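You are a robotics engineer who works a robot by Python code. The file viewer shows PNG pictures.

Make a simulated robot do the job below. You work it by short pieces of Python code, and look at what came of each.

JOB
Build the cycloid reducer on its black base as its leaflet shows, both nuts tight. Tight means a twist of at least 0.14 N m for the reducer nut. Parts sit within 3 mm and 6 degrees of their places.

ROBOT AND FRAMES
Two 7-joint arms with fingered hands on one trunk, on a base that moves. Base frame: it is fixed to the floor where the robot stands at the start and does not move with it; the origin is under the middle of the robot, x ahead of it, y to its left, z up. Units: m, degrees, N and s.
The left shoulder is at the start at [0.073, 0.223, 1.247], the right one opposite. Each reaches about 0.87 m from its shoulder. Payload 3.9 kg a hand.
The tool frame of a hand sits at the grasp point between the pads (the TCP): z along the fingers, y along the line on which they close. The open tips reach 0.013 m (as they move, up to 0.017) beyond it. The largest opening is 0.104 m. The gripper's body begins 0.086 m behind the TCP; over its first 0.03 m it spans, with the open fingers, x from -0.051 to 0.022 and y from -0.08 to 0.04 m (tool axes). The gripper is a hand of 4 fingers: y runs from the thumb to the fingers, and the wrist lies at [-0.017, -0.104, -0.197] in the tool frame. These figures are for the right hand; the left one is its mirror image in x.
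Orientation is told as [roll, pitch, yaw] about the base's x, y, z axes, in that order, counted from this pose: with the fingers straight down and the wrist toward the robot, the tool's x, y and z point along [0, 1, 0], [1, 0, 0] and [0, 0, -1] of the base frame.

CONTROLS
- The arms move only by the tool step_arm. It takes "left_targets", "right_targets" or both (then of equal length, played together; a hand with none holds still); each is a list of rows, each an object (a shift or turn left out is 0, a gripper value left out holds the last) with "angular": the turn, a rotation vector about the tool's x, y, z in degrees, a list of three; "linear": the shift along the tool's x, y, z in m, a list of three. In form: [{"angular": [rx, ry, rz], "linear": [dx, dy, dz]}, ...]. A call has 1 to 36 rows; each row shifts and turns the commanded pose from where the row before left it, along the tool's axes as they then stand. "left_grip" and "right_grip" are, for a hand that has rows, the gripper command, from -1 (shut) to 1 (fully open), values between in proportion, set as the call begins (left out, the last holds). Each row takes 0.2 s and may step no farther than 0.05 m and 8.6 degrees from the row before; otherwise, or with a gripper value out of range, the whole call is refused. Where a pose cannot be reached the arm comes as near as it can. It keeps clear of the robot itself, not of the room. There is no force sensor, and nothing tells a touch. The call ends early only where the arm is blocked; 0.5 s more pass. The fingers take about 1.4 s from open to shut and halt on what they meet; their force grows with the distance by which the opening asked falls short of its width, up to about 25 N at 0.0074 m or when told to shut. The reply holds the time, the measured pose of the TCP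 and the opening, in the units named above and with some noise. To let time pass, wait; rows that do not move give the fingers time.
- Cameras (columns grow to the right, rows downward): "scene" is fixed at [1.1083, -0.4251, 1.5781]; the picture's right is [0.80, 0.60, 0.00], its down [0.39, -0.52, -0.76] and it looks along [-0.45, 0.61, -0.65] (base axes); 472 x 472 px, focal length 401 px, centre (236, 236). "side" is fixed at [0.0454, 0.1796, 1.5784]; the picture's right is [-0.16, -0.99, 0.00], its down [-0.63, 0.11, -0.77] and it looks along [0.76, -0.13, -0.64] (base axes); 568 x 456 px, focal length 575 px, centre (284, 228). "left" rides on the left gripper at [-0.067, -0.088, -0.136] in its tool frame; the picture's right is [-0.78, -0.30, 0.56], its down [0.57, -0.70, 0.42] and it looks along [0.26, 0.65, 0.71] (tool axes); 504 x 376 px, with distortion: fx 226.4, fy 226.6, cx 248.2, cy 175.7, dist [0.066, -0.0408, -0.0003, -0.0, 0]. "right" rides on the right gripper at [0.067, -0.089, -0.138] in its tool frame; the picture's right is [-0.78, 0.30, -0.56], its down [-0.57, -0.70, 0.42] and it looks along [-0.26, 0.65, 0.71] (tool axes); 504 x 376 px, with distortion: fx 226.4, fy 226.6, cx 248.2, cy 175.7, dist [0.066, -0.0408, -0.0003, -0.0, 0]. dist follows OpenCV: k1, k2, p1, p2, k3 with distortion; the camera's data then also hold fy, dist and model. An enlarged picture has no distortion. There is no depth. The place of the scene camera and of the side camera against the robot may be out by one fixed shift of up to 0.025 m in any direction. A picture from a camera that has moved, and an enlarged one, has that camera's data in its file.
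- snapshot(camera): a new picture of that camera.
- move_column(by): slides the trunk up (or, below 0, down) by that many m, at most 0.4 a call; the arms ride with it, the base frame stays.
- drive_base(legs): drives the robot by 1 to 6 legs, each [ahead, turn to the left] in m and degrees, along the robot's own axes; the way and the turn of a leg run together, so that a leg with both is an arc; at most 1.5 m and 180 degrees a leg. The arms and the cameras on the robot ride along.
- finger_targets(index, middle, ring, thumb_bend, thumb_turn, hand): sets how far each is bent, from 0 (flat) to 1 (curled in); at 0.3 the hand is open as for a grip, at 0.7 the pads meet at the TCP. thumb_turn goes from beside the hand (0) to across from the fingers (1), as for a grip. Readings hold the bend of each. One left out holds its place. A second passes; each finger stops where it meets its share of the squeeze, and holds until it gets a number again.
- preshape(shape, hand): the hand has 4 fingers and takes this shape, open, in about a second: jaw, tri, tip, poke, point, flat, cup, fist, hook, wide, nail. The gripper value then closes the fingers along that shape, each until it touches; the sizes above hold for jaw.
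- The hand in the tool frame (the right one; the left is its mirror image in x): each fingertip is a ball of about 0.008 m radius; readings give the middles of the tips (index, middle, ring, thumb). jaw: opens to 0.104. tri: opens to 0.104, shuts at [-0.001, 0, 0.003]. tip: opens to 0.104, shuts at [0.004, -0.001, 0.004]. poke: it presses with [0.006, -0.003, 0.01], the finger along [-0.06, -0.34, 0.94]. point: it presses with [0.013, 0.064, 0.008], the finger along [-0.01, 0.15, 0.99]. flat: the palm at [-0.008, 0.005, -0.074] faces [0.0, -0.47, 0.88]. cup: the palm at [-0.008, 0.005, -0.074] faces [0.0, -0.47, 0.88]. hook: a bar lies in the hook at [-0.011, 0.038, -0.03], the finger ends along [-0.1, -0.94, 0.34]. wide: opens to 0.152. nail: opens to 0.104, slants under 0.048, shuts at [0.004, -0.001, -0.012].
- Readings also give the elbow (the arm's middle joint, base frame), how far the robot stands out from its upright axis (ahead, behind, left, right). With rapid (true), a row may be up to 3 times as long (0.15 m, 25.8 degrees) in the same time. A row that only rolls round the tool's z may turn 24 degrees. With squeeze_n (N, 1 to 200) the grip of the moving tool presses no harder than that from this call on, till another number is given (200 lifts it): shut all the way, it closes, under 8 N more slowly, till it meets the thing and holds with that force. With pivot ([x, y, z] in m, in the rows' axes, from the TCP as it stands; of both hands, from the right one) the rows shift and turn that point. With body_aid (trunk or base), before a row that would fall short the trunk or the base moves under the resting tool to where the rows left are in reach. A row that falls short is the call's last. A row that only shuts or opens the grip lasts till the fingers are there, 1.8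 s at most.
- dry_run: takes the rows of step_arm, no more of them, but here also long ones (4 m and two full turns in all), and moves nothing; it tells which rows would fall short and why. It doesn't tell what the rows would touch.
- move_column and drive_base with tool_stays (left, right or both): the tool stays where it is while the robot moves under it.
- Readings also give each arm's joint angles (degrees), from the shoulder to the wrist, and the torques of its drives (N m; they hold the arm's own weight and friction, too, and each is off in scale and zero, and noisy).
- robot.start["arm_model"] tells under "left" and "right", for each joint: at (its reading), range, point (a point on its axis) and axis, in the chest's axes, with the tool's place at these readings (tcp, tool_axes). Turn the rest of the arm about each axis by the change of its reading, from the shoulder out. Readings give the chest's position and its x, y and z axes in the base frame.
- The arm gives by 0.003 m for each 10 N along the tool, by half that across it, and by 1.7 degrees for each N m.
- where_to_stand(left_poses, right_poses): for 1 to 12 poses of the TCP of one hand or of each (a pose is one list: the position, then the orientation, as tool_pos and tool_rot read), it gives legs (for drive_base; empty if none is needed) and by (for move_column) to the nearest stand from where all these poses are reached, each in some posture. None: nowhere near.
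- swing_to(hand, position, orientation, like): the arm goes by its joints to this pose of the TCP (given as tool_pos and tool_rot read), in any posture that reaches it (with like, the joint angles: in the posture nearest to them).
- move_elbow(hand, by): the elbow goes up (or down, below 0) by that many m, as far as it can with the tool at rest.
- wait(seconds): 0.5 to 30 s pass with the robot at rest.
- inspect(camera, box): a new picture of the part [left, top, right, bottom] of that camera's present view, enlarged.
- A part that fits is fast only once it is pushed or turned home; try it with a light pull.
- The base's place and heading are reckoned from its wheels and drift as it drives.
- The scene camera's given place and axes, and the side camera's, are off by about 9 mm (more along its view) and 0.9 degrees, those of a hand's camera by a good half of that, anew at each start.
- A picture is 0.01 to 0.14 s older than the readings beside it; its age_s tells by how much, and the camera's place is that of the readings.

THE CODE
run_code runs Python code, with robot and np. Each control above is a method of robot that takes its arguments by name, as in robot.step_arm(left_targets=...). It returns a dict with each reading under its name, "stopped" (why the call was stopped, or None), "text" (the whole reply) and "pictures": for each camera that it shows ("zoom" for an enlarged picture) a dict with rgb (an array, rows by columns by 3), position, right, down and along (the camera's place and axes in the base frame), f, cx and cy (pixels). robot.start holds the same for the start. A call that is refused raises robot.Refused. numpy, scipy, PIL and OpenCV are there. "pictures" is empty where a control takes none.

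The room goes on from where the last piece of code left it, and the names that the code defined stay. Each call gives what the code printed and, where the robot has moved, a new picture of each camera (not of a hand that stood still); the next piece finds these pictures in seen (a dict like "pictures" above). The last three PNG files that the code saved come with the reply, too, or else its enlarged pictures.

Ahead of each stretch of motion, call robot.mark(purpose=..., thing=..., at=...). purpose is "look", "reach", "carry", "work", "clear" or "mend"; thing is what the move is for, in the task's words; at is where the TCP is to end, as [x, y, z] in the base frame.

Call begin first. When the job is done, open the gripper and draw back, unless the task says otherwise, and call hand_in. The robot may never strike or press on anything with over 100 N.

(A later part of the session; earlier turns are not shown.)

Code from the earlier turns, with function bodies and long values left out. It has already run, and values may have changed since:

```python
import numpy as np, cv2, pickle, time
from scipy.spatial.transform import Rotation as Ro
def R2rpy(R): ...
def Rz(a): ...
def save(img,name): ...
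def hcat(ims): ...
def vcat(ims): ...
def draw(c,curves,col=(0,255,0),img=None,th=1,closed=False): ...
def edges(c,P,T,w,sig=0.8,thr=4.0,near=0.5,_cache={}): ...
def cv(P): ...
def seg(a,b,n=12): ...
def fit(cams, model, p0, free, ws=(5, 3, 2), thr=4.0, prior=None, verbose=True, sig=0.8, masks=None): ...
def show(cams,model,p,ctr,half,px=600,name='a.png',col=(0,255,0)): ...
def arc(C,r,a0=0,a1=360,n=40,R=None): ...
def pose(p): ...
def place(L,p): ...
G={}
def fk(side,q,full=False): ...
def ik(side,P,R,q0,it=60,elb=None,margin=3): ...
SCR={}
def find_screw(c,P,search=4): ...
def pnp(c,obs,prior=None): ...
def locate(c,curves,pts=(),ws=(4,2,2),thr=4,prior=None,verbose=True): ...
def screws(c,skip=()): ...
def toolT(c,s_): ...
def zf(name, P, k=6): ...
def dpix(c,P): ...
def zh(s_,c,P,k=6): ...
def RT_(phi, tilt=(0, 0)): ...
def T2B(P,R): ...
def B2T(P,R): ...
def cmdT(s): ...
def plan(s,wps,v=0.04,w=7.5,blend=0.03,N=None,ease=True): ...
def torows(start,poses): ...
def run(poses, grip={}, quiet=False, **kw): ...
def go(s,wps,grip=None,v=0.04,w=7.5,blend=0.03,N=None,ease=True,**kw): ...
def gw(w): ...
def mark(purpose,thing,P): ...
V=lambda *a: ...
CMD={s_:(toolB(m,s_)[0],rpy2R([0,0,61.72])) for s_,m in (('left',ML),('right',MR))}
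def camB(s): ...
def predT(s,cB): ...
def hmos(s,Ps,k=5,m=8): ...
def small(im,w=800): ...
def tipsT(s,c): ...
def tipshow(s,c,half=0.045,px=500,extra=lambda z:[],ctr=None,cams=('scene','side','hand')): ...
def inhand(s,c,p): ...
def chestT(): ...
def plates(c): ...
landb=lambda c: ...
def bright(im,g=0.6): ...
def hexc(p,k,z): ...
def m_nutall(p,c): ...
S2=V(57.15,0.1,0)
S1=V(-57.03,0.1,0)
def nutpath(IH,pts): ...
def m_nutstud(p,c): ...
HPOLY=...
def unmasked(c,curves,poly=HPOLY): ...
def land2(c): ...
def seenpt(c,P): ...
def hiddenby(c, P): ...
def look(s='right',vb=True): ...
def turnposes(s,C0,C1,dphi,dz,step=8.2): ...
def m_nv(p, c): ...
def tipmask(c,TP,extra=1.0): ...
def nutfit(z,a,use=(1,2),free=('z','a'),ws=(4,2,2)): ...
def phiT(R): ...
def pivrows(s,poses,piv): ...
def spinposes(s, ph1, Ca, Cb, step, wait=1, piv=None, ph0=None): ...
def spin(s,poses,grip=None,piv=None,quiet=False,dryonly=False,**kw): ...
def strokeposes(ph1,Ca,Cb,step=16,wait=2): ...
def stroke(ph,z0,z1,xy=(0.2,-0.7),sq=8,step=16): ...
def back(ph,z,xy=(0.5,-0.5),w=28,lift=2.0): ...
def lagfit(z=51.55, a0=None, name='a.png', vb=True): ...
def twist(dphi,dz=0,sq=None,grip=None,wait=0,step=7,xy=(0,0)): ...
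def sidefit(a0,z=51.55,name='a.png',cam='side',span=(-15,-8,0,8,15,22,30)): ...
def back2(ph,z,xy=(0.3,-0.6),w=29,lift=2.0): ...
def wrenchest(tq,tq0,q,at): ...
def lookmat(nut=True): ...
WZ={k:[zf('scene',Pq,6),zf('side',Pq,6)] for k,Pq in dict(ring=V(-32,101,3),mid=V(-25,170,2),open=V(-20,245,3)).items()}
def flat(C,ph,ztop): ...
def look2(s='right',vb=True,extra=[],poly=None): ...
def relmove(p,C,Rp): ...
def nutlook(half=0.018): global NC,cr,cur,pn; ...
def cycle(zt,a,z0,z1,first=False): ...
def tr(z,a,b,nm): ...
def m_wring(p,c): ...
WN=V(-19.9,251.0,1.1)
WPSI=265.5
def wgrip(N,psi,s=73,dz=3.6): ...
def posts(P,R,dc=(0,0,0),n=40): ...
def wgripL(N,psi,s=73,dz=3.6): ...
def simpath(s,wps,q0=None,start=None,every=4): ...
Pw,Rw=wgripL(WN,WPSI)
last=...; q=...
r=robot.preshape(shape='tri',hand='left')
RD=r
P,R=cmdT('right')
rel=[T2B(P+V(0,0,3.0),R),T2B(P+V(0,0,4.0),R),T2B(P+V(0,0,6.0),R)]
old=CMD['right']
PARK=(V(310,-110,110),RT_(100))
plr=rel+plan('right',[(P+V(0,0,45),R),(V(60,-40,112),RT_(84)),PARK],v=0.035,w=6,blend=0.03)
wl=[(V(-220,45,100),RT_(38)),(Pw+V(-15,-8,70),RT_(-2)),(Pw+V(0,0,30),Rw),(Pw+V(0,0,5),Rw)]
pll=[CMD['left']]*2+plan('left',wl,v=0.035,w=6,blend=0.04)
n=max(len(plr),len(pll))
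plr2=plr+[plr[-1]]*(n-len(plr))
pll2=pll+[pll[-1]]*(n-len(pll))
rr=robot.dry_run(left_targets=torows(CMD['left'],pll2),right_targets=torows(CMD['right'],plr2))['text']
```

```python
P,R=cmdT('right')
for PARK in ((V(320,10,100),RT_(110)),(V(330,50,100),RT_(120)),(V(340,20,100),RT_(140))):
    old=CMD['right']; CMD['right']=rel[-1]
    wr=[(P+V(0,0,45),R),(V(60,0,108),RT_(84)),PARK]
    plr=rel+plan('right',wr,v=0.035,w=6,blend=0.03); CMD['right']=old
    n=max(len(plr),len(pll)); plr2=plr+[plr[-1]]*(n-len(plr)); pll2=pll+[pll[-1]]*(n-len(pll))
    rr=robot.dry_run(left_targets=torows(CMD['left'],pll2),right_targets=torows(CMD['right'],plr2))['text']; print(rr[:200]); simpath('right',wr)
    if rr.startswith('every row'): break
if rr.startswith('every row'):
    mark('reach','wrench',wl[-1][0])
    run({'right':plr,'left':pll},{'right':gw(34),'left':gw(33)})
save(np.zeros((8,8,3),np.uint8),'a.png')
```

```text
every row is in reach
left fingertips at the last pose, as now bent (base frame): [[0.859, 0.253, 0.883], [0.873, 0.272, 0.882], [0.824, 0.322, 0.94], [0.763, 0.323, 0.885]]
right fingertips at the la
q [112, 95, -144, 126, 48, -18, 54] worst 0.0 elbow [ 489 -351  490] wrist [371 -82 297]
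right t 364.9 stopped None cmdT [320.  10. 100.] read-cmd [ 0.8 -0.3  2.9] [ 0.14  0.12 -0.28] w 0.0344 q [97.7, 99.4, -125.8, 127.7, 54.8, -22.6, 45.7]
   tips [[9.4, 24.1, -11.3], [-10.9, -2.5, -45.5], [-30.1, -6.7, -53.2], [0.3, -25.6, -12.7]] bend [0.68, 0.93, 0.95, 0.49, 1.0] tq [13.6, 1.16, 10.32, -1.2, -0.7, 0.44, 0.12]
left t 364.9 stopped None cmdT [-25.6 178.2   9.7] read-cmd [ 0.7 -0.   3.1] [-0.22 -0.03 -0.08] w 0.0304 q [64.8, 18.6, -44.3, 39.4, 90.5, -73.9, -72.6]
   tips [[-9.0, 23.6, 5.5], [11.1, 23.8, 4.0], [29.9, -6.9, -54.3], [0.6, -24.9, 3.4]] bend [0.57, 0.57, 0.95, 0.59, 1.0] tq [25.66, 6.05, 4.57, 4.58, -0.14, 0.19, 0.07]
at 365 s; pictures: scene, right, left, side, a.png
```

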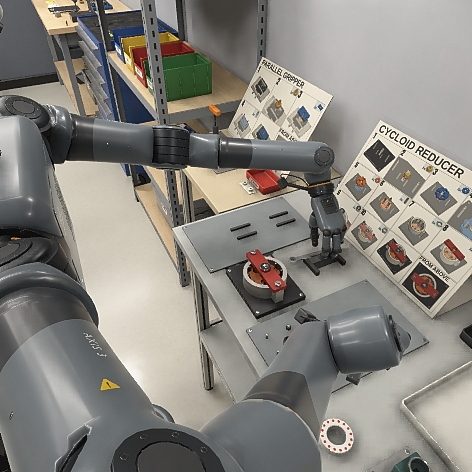

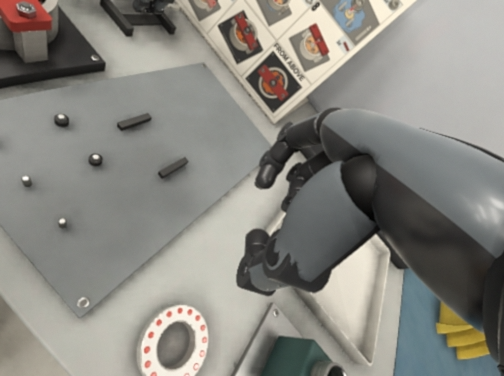

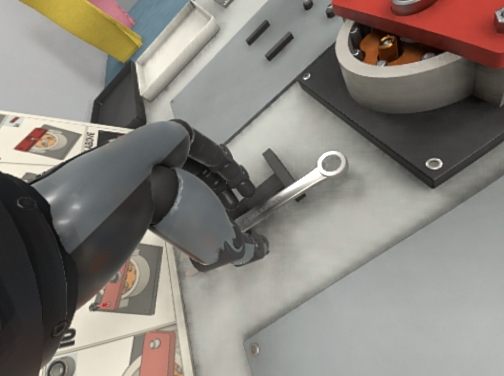

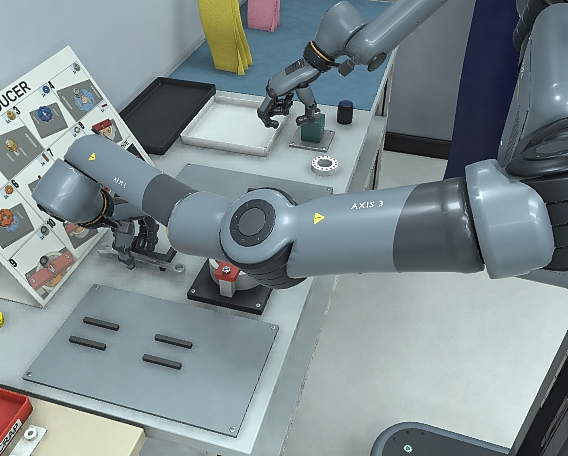

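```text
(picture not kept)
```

```python
HPR=HPOLY.copy()
HPL=np.array([(-10,165),(80,140),(150,118),(186,115),(225,140),(260,185),(258,200),(272,240),(268,260),(200,275),(150,232),(75,300),(50,385),(-10,385)],np.float32)
def unmasked(c,curves,poly=None):
    poly=HPOLY if poly is None else poly; out=[]
    for L in curves:
        L=np.asarray(L); q=(L-c.pos)@c.R.T
        if (q[:,2]<0.02).any(): continue
        uv=dpix(c,L); ok=np.array([cv2.pointPolygonTest(poly,(float(u),float(v)),False)<0 and 3<u<501 and 3<v<373 for u,v in uv])&(np.hypot(q[:,0],q[:,1])<1.5*q[:,2])
        i=0
        while i<len(L):
            if ok[i]:
                j=i
                while j<len(L) and ok[j]: j+=1
                if j-i>=3: out.append(L[i:j])
                i=j
            else: i+=1
    return out
HPOLY=HPL
cl,cur=look2('left',extra=[V(-32,100,3)[None],V(-25,170,0)[None]])
save(small(draw(cl,cur),1100),'b.png')
print(np.round(tipsT('left',cl)*1000,1))
save(tipshow('left',cl,0.04,560,ctr=Pw),'a.png')
```

```text
locate: shift [ 0.07 -0.6   0.49] turn [0.06 0.05 0.04] n 265 4 med 0.31 sd [0.06 0.13 0.06]
[('A3', 0.86), ('C3', 0.9), ('B3', 0.51), ('B4', 0.65)] [0.1 0.6 1.7 4.9] 
 seen-cmd [-0.91 -0.08  3.4 ] [-0.15  0.33  0.11] seen [-26.54 178.15  13.1 ]
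[[ -3.7 167.4   7.5]
 [ -2.  187.4   8.9]
 [-30.8 208.6  67.3]
 [-51.3 180.6   9.8]]
at 365 s; pictures: b.png, a.png
```

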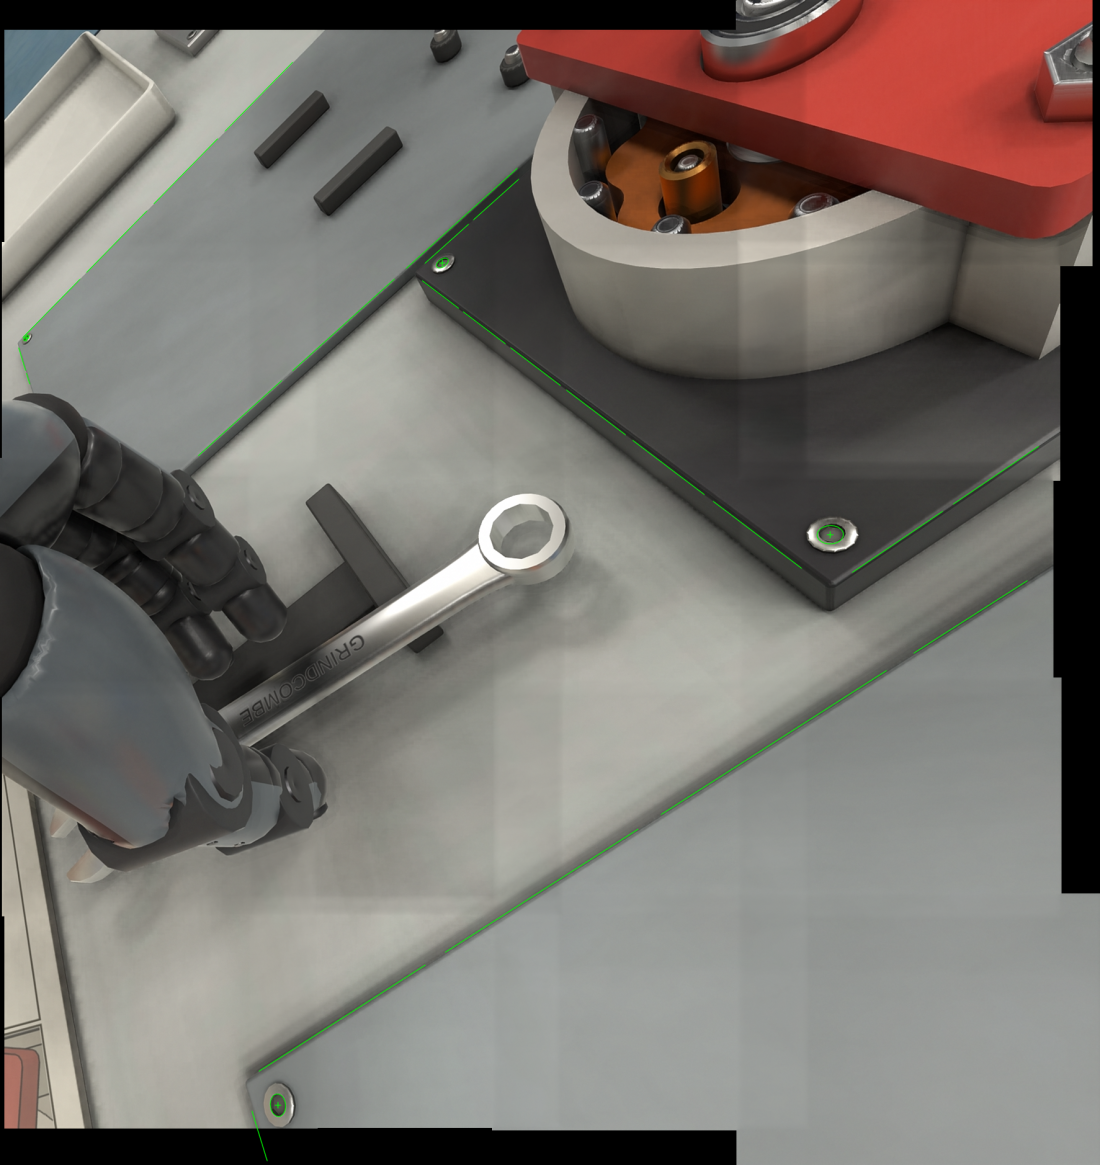

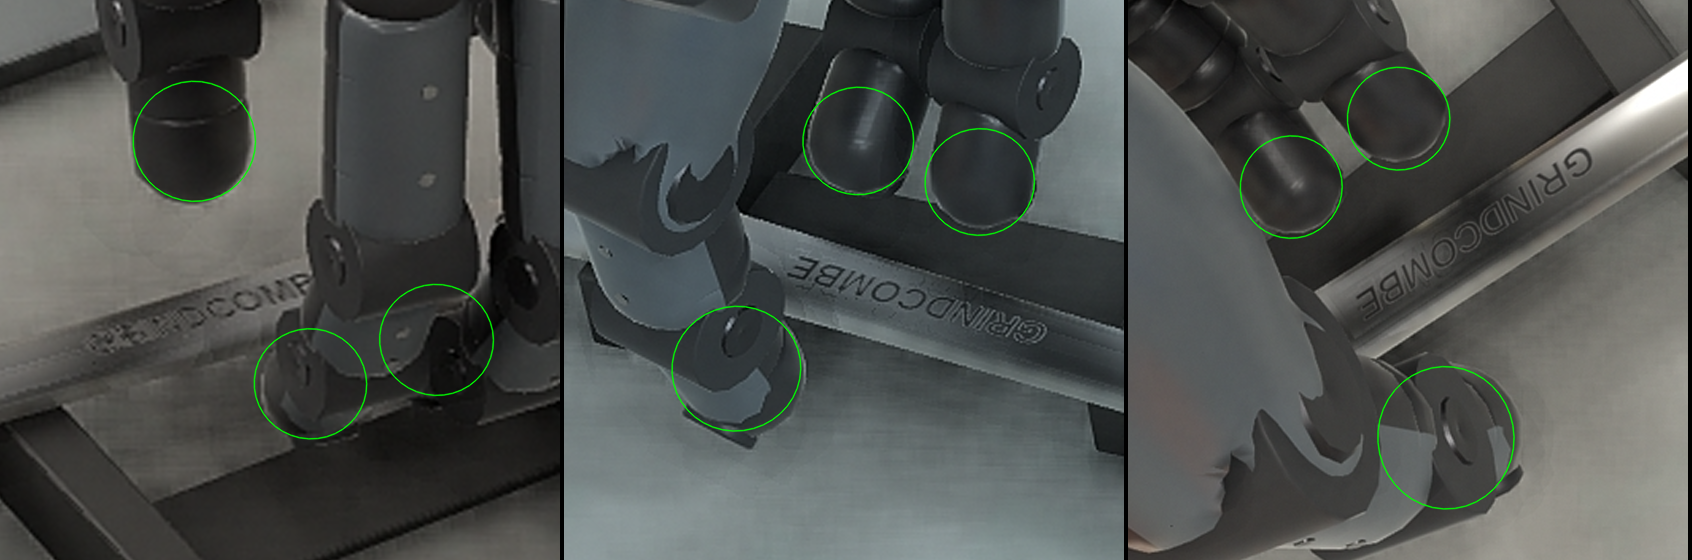

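```python
WS_=dict(L=151.8,ri=7.15,ro=10.63,hr=4.3,hh=2.7,gap=13.65,ja=15.0,t0=5.0,t1=8.9,hx=-2.5,hy=-1.0,hR=14.7,w0=7.6,w1=6.3,re=1.8)
def wparts(p,c,which):
    C,R=pose(p); cl_=(c.pos-C)@R*1000; L=[]
    if 'ring' in which:
        O=np.array([-p['L'],0,0]); a=np.degrees(np.arctan2(cl_[1],cl_[0]+p['L']))
        L+=[arc(O+[0,0,p['hr']],p['ri'],n=36)]
        for a0,a1,z in ((a+100,a+260,p['hr']-0.5),(a-70,a+70,-p['hr']+0.5)):
            L.append(arc(O+[0,0,z],p['ro'],a0,a1,24))
    if 'handle' in which:
        vy,vz=cl_[1],cl_[2]; n=np.array([vz,-vy])/np.hypot(vy,vz)
        for sg in (-1,1):
            for s0,s1 in (p.get('spans') or ((40,130),)):
                f=lambda s:[-s,sg*(p['w0']+(p['w1']-p['w0'])*(s-40)/90-p['re']+p['re']*abs(n[0])),sg*p['re']*n[1]*np.sign(n[0])]
                L.append(seg(f(s0),f(s1),max(4,int((s1-s0)/2.5))))
    if 'head' in which:
        Q=Rz(p['ja']); g=p['gap']/2; a=np.degrees(np.arctan2(cl_[1],cl_[0]))
        for sg in (-1,1):
            L.append(seg([-p['t0']+0.6,sg*g,p['hh']],[p['t1']-1,sg*g,p['hh']],14)@Q.T)
            L.append(seg([-p['t0']-0.3,sg*(g-0.7),p['hh']],[-p['t0']-2.3,sg*2.0,p['hh']],6)@Q.T)
        for a0,a1 in ((60,130),(230,320)):
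            A=arc([p['hx'],p['hy'],0],p['hR'],a0,a1,16); k=np.cos(np.radians(np.linspace(a0,a1,16)-np.degrees(np.arctan2(*((c.pos-pose(p.get('_f',p))[0])@pose(p.get('_f',p))[1])[1::-1]))))
            A[:,2]=np.where(k.mean()>0,-p['hh']+0.3,p['hh']-0.3); L.append(A)
    return place(L,p)
m_wr=lambda p,c: wparts(p,c,('ring','handle','head'))
pw=dict(WS_,x=-19.9,y=251.0,z=1.1,a=85.5,rx=0,ry=0)
LH=[zh('left',cl,V(-31.7,105,2),6),zh('left',cl,V(-28,150,2),5)]
cams=WZ['ring']+WZ['mid']+WZ['open']+LH
msk=[None]*7+[None]
pw=fit(cams,m_wr,pw,['x','y','z','a','L','ri','ro','hr','hh','gap','ja','hx','hy','hR','w0','w1'],ws=(4,3,2),thr=2,prior=dict(x=0.5,y=0.3,hh=0.2,ja=1,z=0.3))
save(vcat([bright(show(WZ['open'],m_wr,pw,V(-20,245,3),0.024,600,None),0.9),bright(show([WZ['mid'][1],LH[0]],m_wr,pw,V(-30,125,2),0.04,600,None),0.9)]),'a.png')
```

```text
{'x': -19.82, 'y': 250.66, 'z': 1.07, 'a': 85.58, 'L': 151.56, 'ri': 7.18, 'ro': 10.34, 'hr': 4.81, 'hh': 2.42, 'gap': 13.86, 'ja': 15.45, 'hx': -1.93, 'hy': -0.79, 'hR': 15.05, 'w0': 5.67, 'w1': 6.17} n [147, 102, 210, 179, 120, 88, 73, 58] med 0.31 in 0.76
at 365 s; pictures: a.png
```

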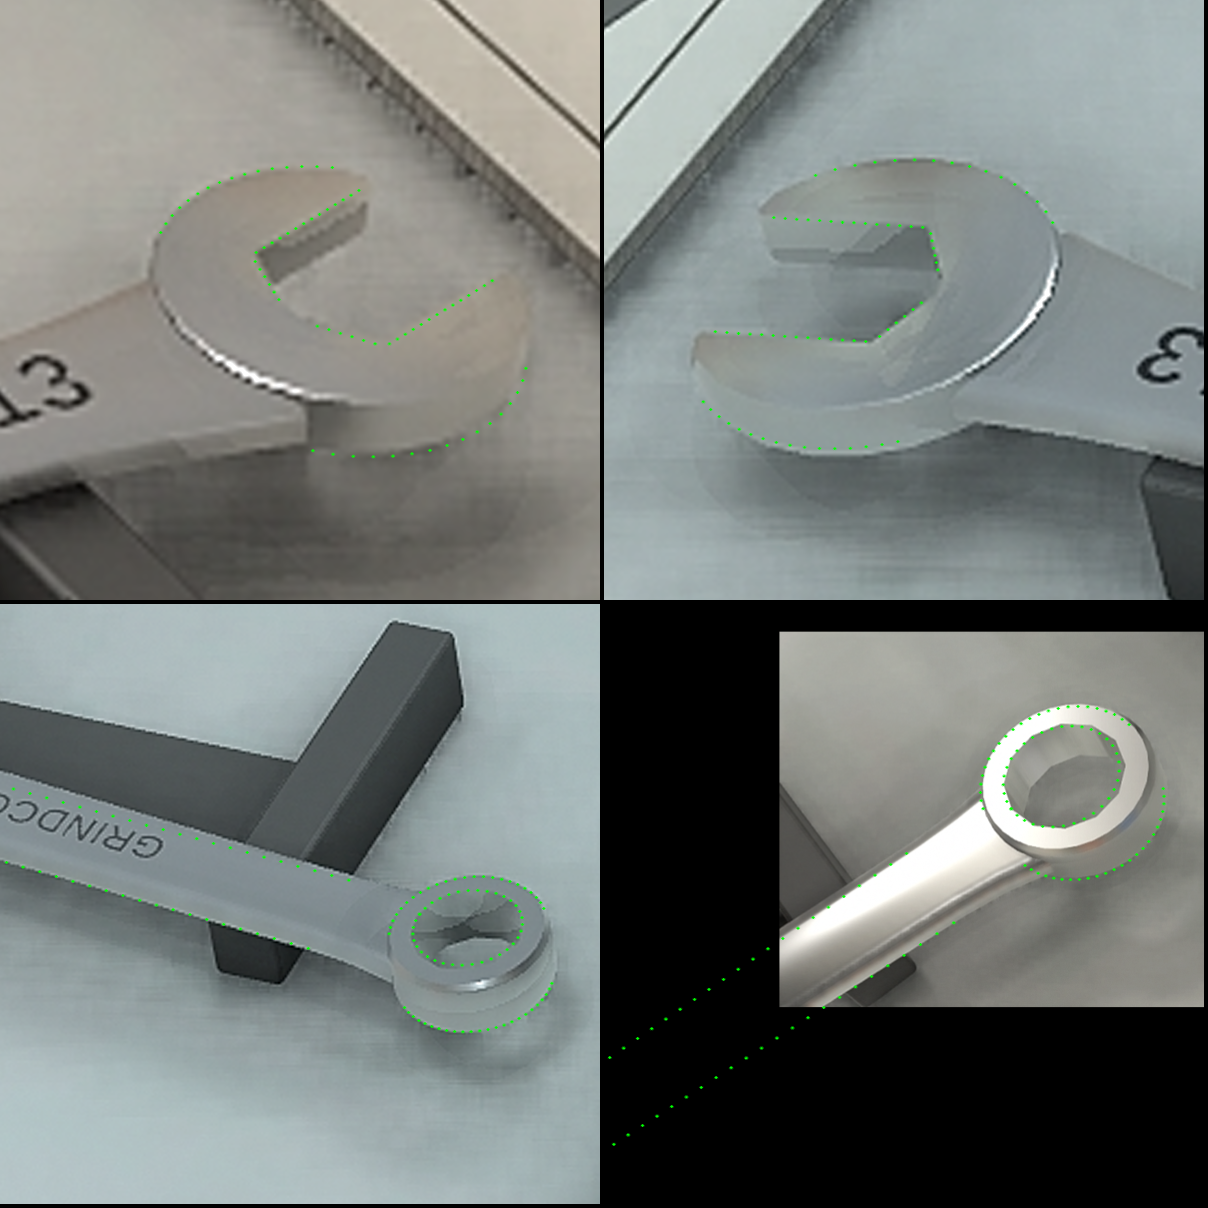

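```python
m_wh=lambda p,c: wparts(p,c,('handle',))
pw=fit(WZ['mid']+LH,m_wh,dict(pw,w0=7.0,w1=6.2,spans=((50,128),)),['w0','w1'],ws=(3,2),thr=4)
G['wrench']=dict(pw)
save(bright(show(WZ['mid']+[LH[1]],m_wr,pw,V(-27,160,2),0.05,600,None),0.9),'b.png')
P,R=cmdT('left'); P=P+V(0.9,0,-7.9)
mark('reach','wrench',P)
go('left',[(P,R)],v=0.004)
cl,cur=look2('left',extra=[V(-32,100,3)[None],V(-25,170,0)[None]])
print(np.round(tipsT('left',cl)*1000,1))
save(tipshow('left',cl,0.04,560,ctr=Pw),'a.png')
```

```text
{'w0': 5.47, 'w1': 6.16} n [56, 31, 15, 37] med 0.36 in 0.79
left t 365.7 stopped None cmdT [-24.7 178.2   1.8] read-cmd [ 0.1 -0.2  1. ] [-0.12 -0.04  0.12] w 0.0304 q [65.1, 17.3, -44.3, 36.8, 90.4, -73.3, -74.1]
   tips [[-9.0, 23.6, 5.5], [11.1, 23.8, 4.0], [29.9, -6.9, -54.3], [0.6, -24.9, 3.4]] bend [0.57, 0.57, 0.95, 0.59, 1.0] tq [25.88, 6.02, 4.35, 4.77, -0.04, 0.11, 0.11]
locate: shift [ 0.83  0.25 -0.75] turn [ 0.22 -0.15 -0.36] n 154 4 med 0.6 sd [0.17 0.23 0.58]
[('A3', 0.55), ('C3', 0.89), ('B3', 0.51), ('B4', 0.64)] [51.4  6.2  1.1 15.3] 
 seen-cmd [-2.13 -0.59 -0.06] [-1.18 -0.04  0.42] seen [-26.86 177.64   1.74]
[[ -4.  166.9  -3.5]
 [ -2.3 186.9  -2.4]
 [-31.6 209.1  55.4]
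 [-51.6 179.9  -1.7]]
at 366 s; pictures: scene, left, side, b.png, a.png
```

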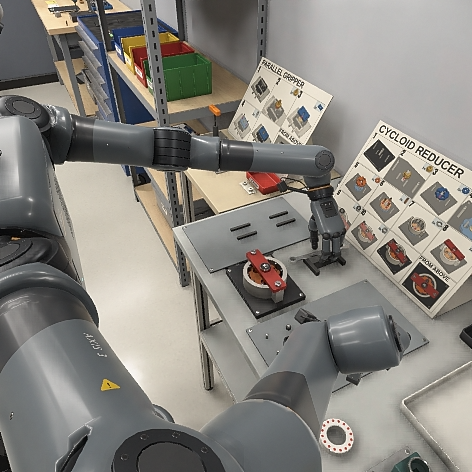

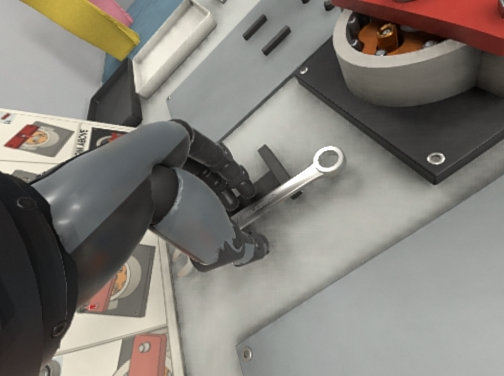

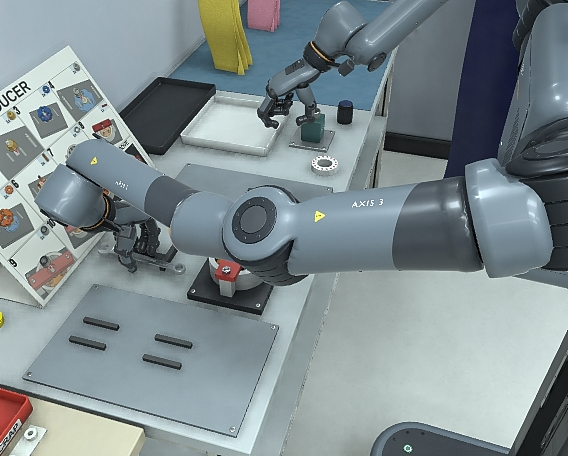

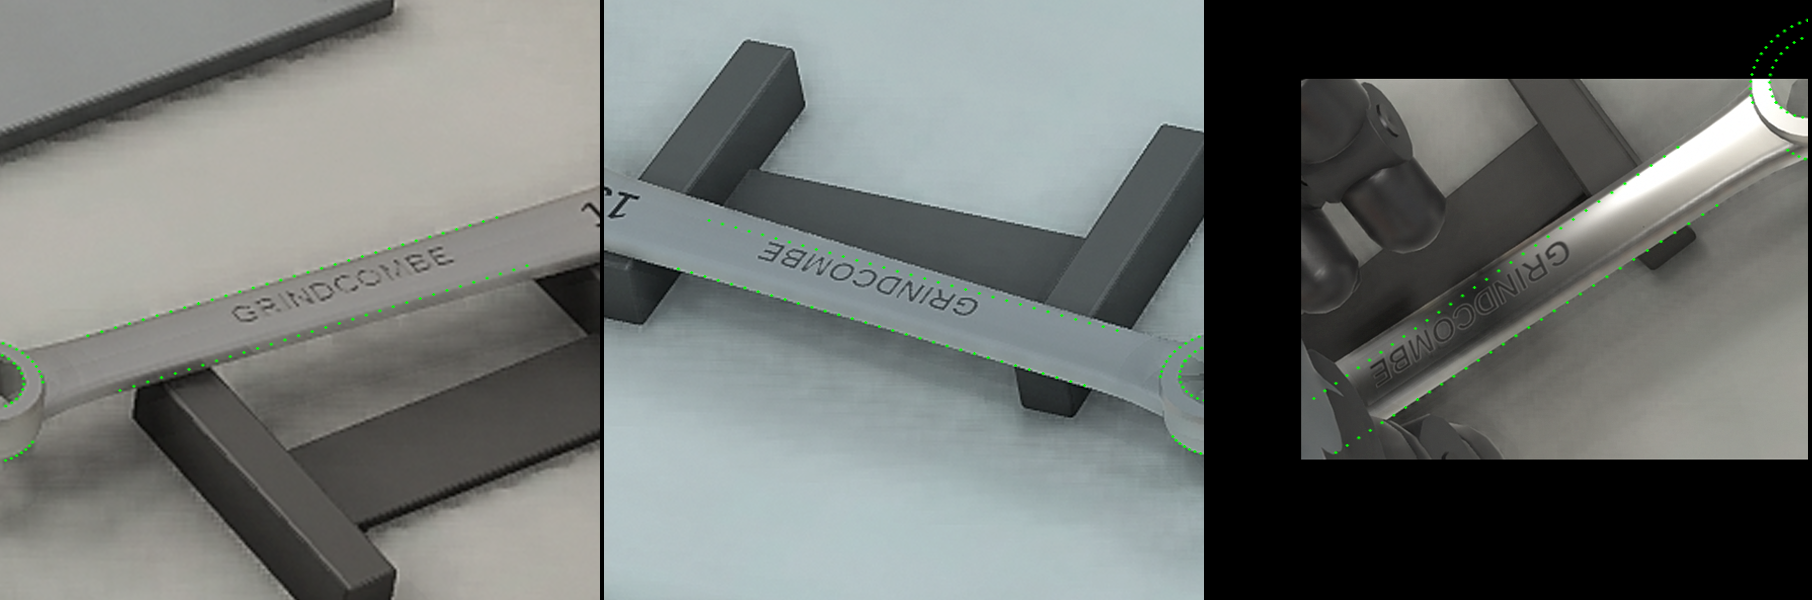

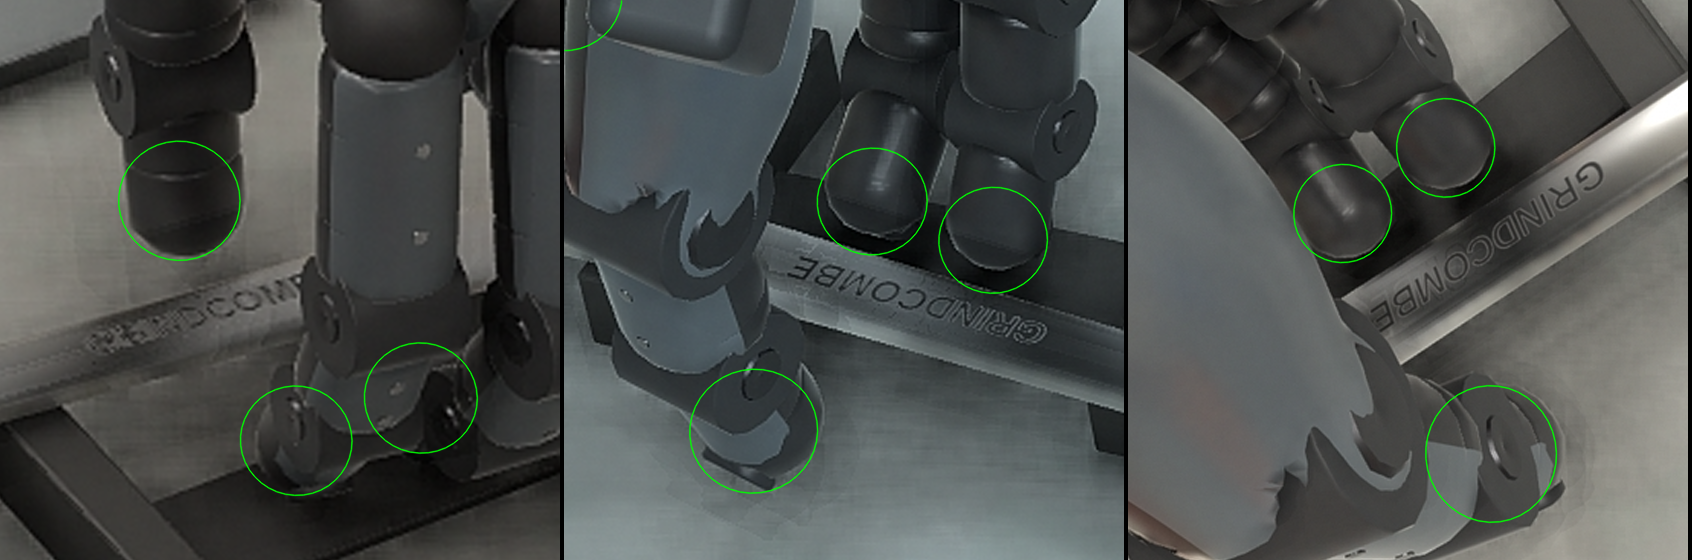

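```python
import itertools
def look2(s='right',vb=True,extra=[],more=None,ret_pts=False):
    c0=predT(s,camB(s)); c,cB=hmos(s,np.vstack(landb(c0)+list(SCR.values())+list(extra)),5)
    obs=[];names=[]
    for k,P in SCR.items():
        if seenpt(c,P) and not hiddenby(c,P):
            uv,sc=find_screw(c,P,6)
            if sc>0.45: obs.append((P,uv)); names.append((k,round(sc,2)))
    best=None; n=len(obs)
    subs=[tuple(range(n))]+([t for t in itertools.combinations(range(n),n-1)] if n>=3 else [])
    for sub in subs:
        ob=[obs[i] for i in sub]; k,r=pnp(c,ob,prior=(0.0015,0.003)) if ob else (c,[])
        cur=unmasked(k,plates(k)); cur=[L for L in cur if not hiddenby(k,L[0]) and not hiddenby(k,L[-1])]
        cur+=unmasked(k,[q for q in screws(k,()) if not hiddenby(k,q.mean(0))]+(more(k) if more else []))
        k=locate(k,cur,pts=ob,ws=(4,3,2),prior=(0.002,0.006),verbose=False)
        L=[cv(q) for q in cur]; Pp=np.vstack([l[0] for l in L]); Tt=np.vstack([l[1] for l in L])
        uv,nn,ok=edges(k,Pp,Tt,2); sc=int((ok&(np.abs(((k.proj(Pp)-uv)*nn).sum(1))<0.8)).sum())
        if best is None or sc>best[0]: best=(sc,k,cur,len(Pp),ob)
    sc,k,cur,npt,ob=best
    P,R=toolT(k,s); Pc,Rc=cmdT(s)
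    if vb: print(names,np.round([np.linalg.norm(k.proj(a)-b) for a,b in obs],1),'inl',sc,npt,'\n seen-cmd',np.round((P-Pc)*1000,2),np.round(np.degrees(Ro.from_matrix(R@Rc.T).as_rotvec()),2),'seen',np.round(P*1000,2))
    return k,cur+[o[0] for o in ob]
def wparts(p,c,which,_old=wparts):
    L=_old(p,c,tuple(w for w in which if w!='handle'))
    if 'handle' in which:
        C,R=pose(p); cl_=(c.pos-C)@R*1000; vy,vz=cl_[1],cl_[2]; n=np.array([vz,-vy])/np.hypot(vy,vz); M=[]
        for sg in (-1,1):
            for s0,s1 in (p.get('spans') or ((40,130),)):
                f=lambda s:[-s,p['o0']+(p['o1']-p['o0'])*(s-40)/90+sg*(p['w0']+(p['w1']-p['w0'])*(s-40)/90-p['re']+p['re']*abs(n[0])),sg*p['re']*n[1]*np.sign(n[0])]
                M.append(seg(f(s0),f(s1),max(4,int((s1-s0)/2.5))))
        L+=place(M,p)
    return L
pw=fit(WZ['mid']+LH,m_wh,dict(pw,w0=6.9,w1=6.2,o0=-1.3,o1=-0.2,spans=((50,128),)),['w0','w1','o0','o1'],ws=(4,3,2),thr=4)
G['wrench']=dict(pw)
save(bright(show(WZ['mid']+[LH[1]],m_wr,pw,V(-27,160,2),0.05,600,None),0.9),'b.png')
cl,cur=look2('left',extra=[V(-32,100,3)[None],V(-25,170,0)[None]],more=lambda c:wparts(dict(pw,spans=((90,128),)),c,('ring','handle')))
print(np.round(tipsT('left',cl)*1000,1))
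save(tipshow('left',cl,0.04,560,ctr=Pw),'a.png')
```

```text
{'w0': 7.69, 'w1': 6.02, 'o0': -2.27, 'o1': 0.13} n [62, 54, 12, 50] med 0.36 in 0.81
[('A3', 0.55), ('C3', 0.89), ('B3', 0.51), ('B4', 0.64)] [70.2  0.6  0.7  1.1] inl 267 431 
 seen-cmd [-0.29 -0.25  1.75] [-0.17  0.26  0.13] seen [-25.02 177.97   3.55]
[[ -2.2 167.2  -2. ]
 [ -0.5 187.2  -0.6]
 [-29.4 208.5  57.8]
 [-49.8 180.5   0.3]]
at 366 s; pictures: b.png, a.png
```

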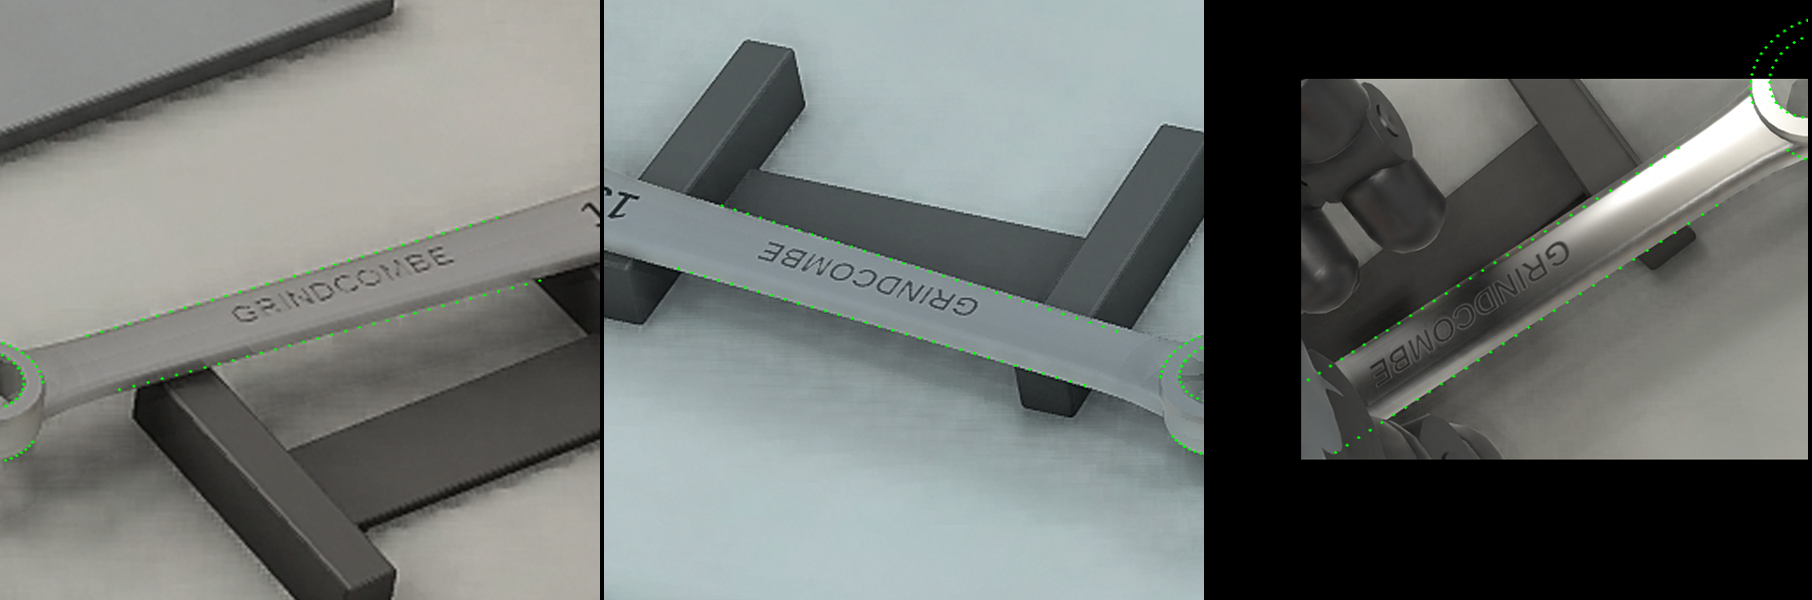

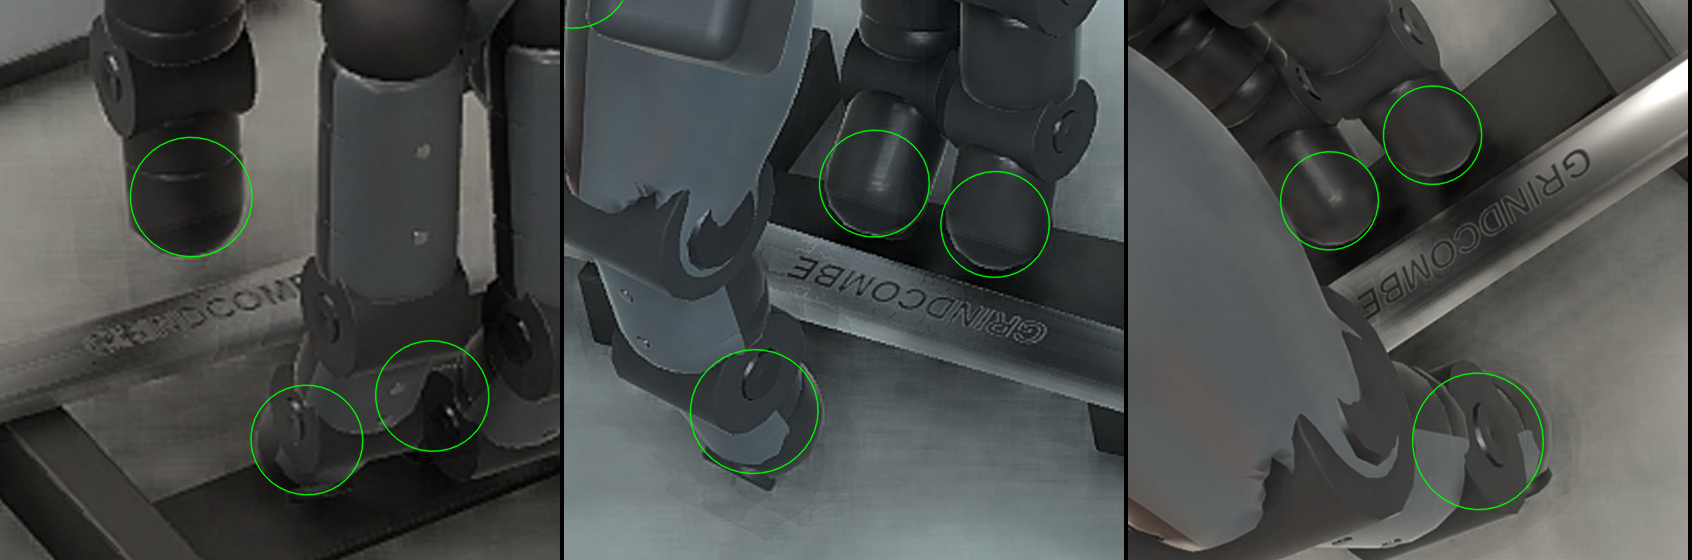

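```python
P,R=cmdT('left'); P=P+V(0.9,0,1.2); R=Rz(-1.4)@R
mark('reach','wrench',P)
go('left',[(P,R)],quiet=True)
run({'left':[CMD['left']]*4},{'left':-1},squeeze_n=16,quiet=True)
PICK=(P.copy(),R.copy())
mark('carry','wrench',P+V(0,0,22))
go('left',[(P+V(0,0,22),R)],v=0.008)
cl,cur=look2('left',extra=[V(-32,100,25)[None],V(-25,170,25)[None]])
print(np.round(tipsT('left',cl)*1000,1))
def wpt(p,s): C,R=pose(p); return C+R@V(-s,0,0)
def wlook(p0,fixed=('scene','side'),ws=(8,4,2),parts=('head','ring'),free=('x','y','z','a','rx','ry'),prior=None,hand=True):
    cams=[];kinds=[]
    for nm in fixed:
        if 'head' in parts: cams.append(zf(nm,wpt(p0,3),6)); kinds.append(('head',))
        if 'ring' in parts: cams.append(zf(nm,wpt(p0,145),6)); kinds.append(('ring',))
    if hand: cams+=[zh('left',cl,wpt(p0,147),6),zh('left',cl,wpt(p0,108),5)]; kinds+=[('ring',),('handle',)]
    K={id(c):k for c,k in zip(cams,kinds)}
    md=lambda p,c: wparts(dict(p,spans=((90,128),)),c,K[id(c)])
    p=fit(cams,md,p0,list(free),ws=ws,thr=2.5,prior=prior)
    ims=[bright(show([c],md,p,wpt(p,{'head':3,'ring':150,'handle':108}[k[0]]),0.024,450,None),0.9) for c,k in zip(cams,kinds)]
    save(vcat([hcat(ims[i:i+4]) for i in range(0,len(ims),4)]),'a.png'); return p
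Pt,Rt=toolT(cl,'left')
ph=wlook(dict(pw,z=pw['z']+Pt[2]*1000-4.2))
```

```text
left t 369.4 stopped None cmdT [-23.8 178.2  25. ] read-cmd [ 1.  -0.8  1.6] [-0.2   0.17  0.22] w 0.0055 q [65.4, 19.1, -43.7, 40.7, 90.3, -75.6, -72.1]
   tips [[-7.6, 9.6, 5.6], [11.5, 10.8, 3.4], [30.6, -5.5, -64.2], [1.6, -14.0, 2.9]] bend [0.67, 0.68, 1.0, 0.66, 1.0] tq [26.52, 4.98, 5.22, 4.46, 0.12, 0.15, -0.01]
[('A3', 0.83), ('C3', 0.85), ('B3', 0.54), ('B4', 0.65)] [0.3 0.9 1.9 4.4] inl 230 316 
 seen-cmd [-0.07 -0.42  1.74] [-0.05  0.37  0.26] seen [-23.9  177.81  26.74]
[[-15.1 169.3  21.1]
 [-12.  188.2  23.3]
 [-25.9 208.9  90.9]
 [-37.7 180.8  23.9]]
{'x': -17.71, 'y': 250.85, 'z': 24.91, 'a': 84.36, 'rx': 0.55, 'ry': 2.57} n [68, 61, 58, 28, 28, 9] med 0.67 in 0.56
at 369 s; pictures: scene, left, side, a.png
```

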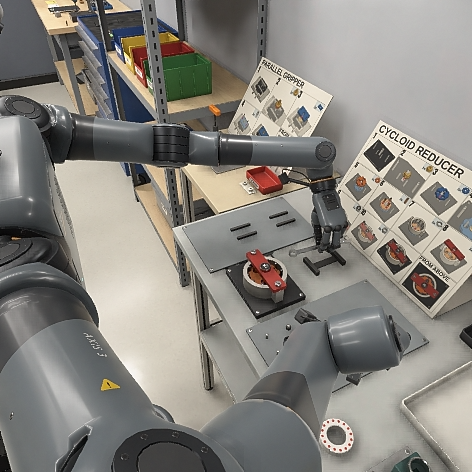

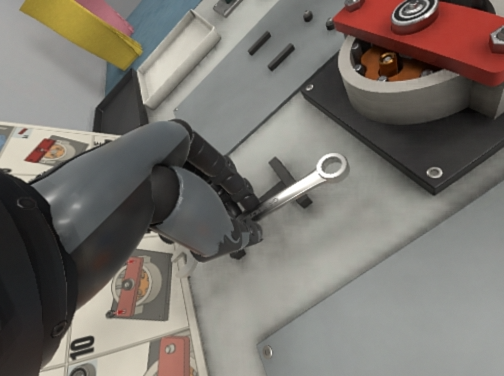

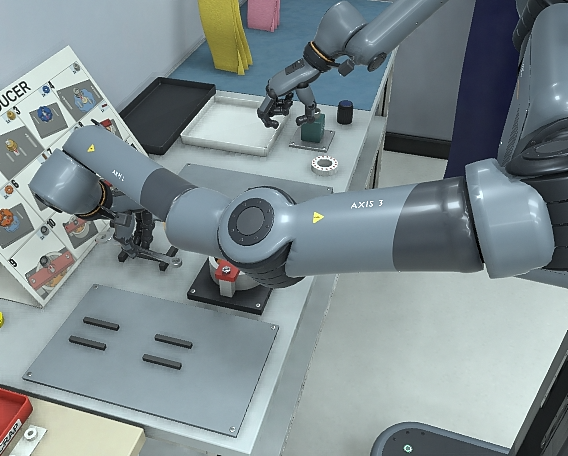

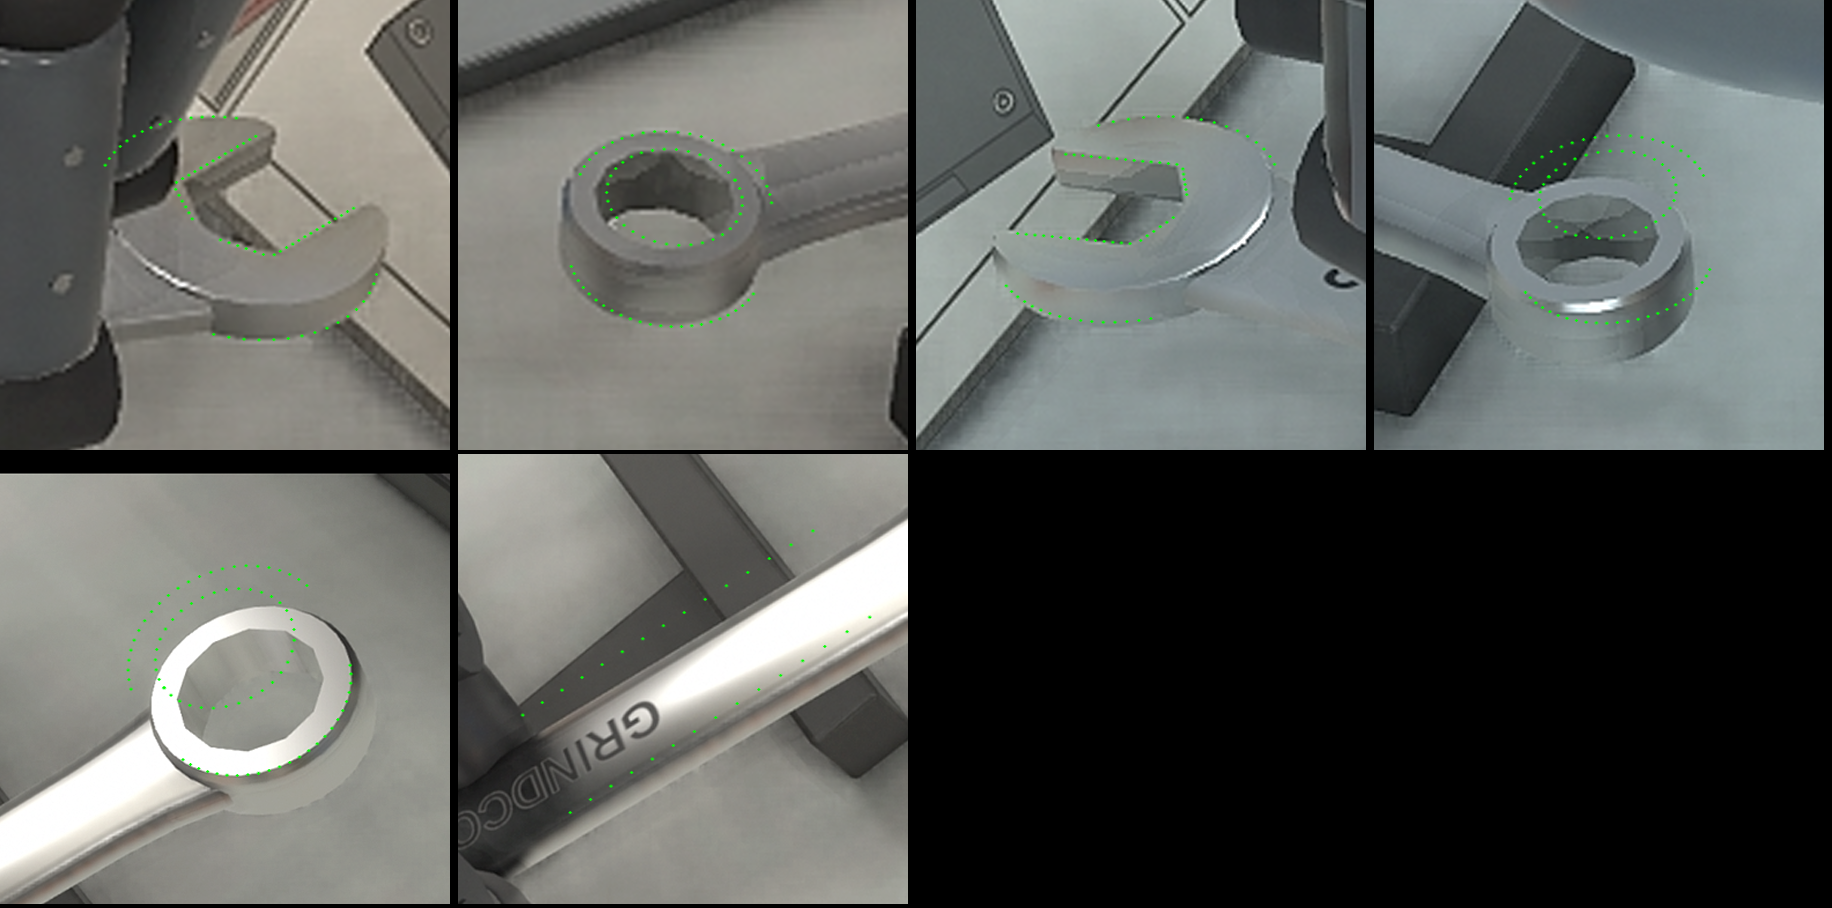

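```python
ph=wlook(dict(ph,a=83.35,rx=1.5),ws=(8,5,3,2))
IHW=inhand('left',cl,ph); print(np.round(IHW[0]*1000,2),np.round(IHW[1],3))
```

```text
{'x': -17.65, 'y': 251.49, 'z': 24.79, 'a': 83.05, 'rx': 1.82, 'ry': 2.26} n [68, 83, 61, 67, 70, 27] med 0.45 in 0.75
[73.94 -1.    1.85] [[ 0.999  0.022 -0.029]
 [ 0.023 -0.999  0.036]
 [-0.029 -0.037 -0.999]]
at 369 s; pictures: a.png
```

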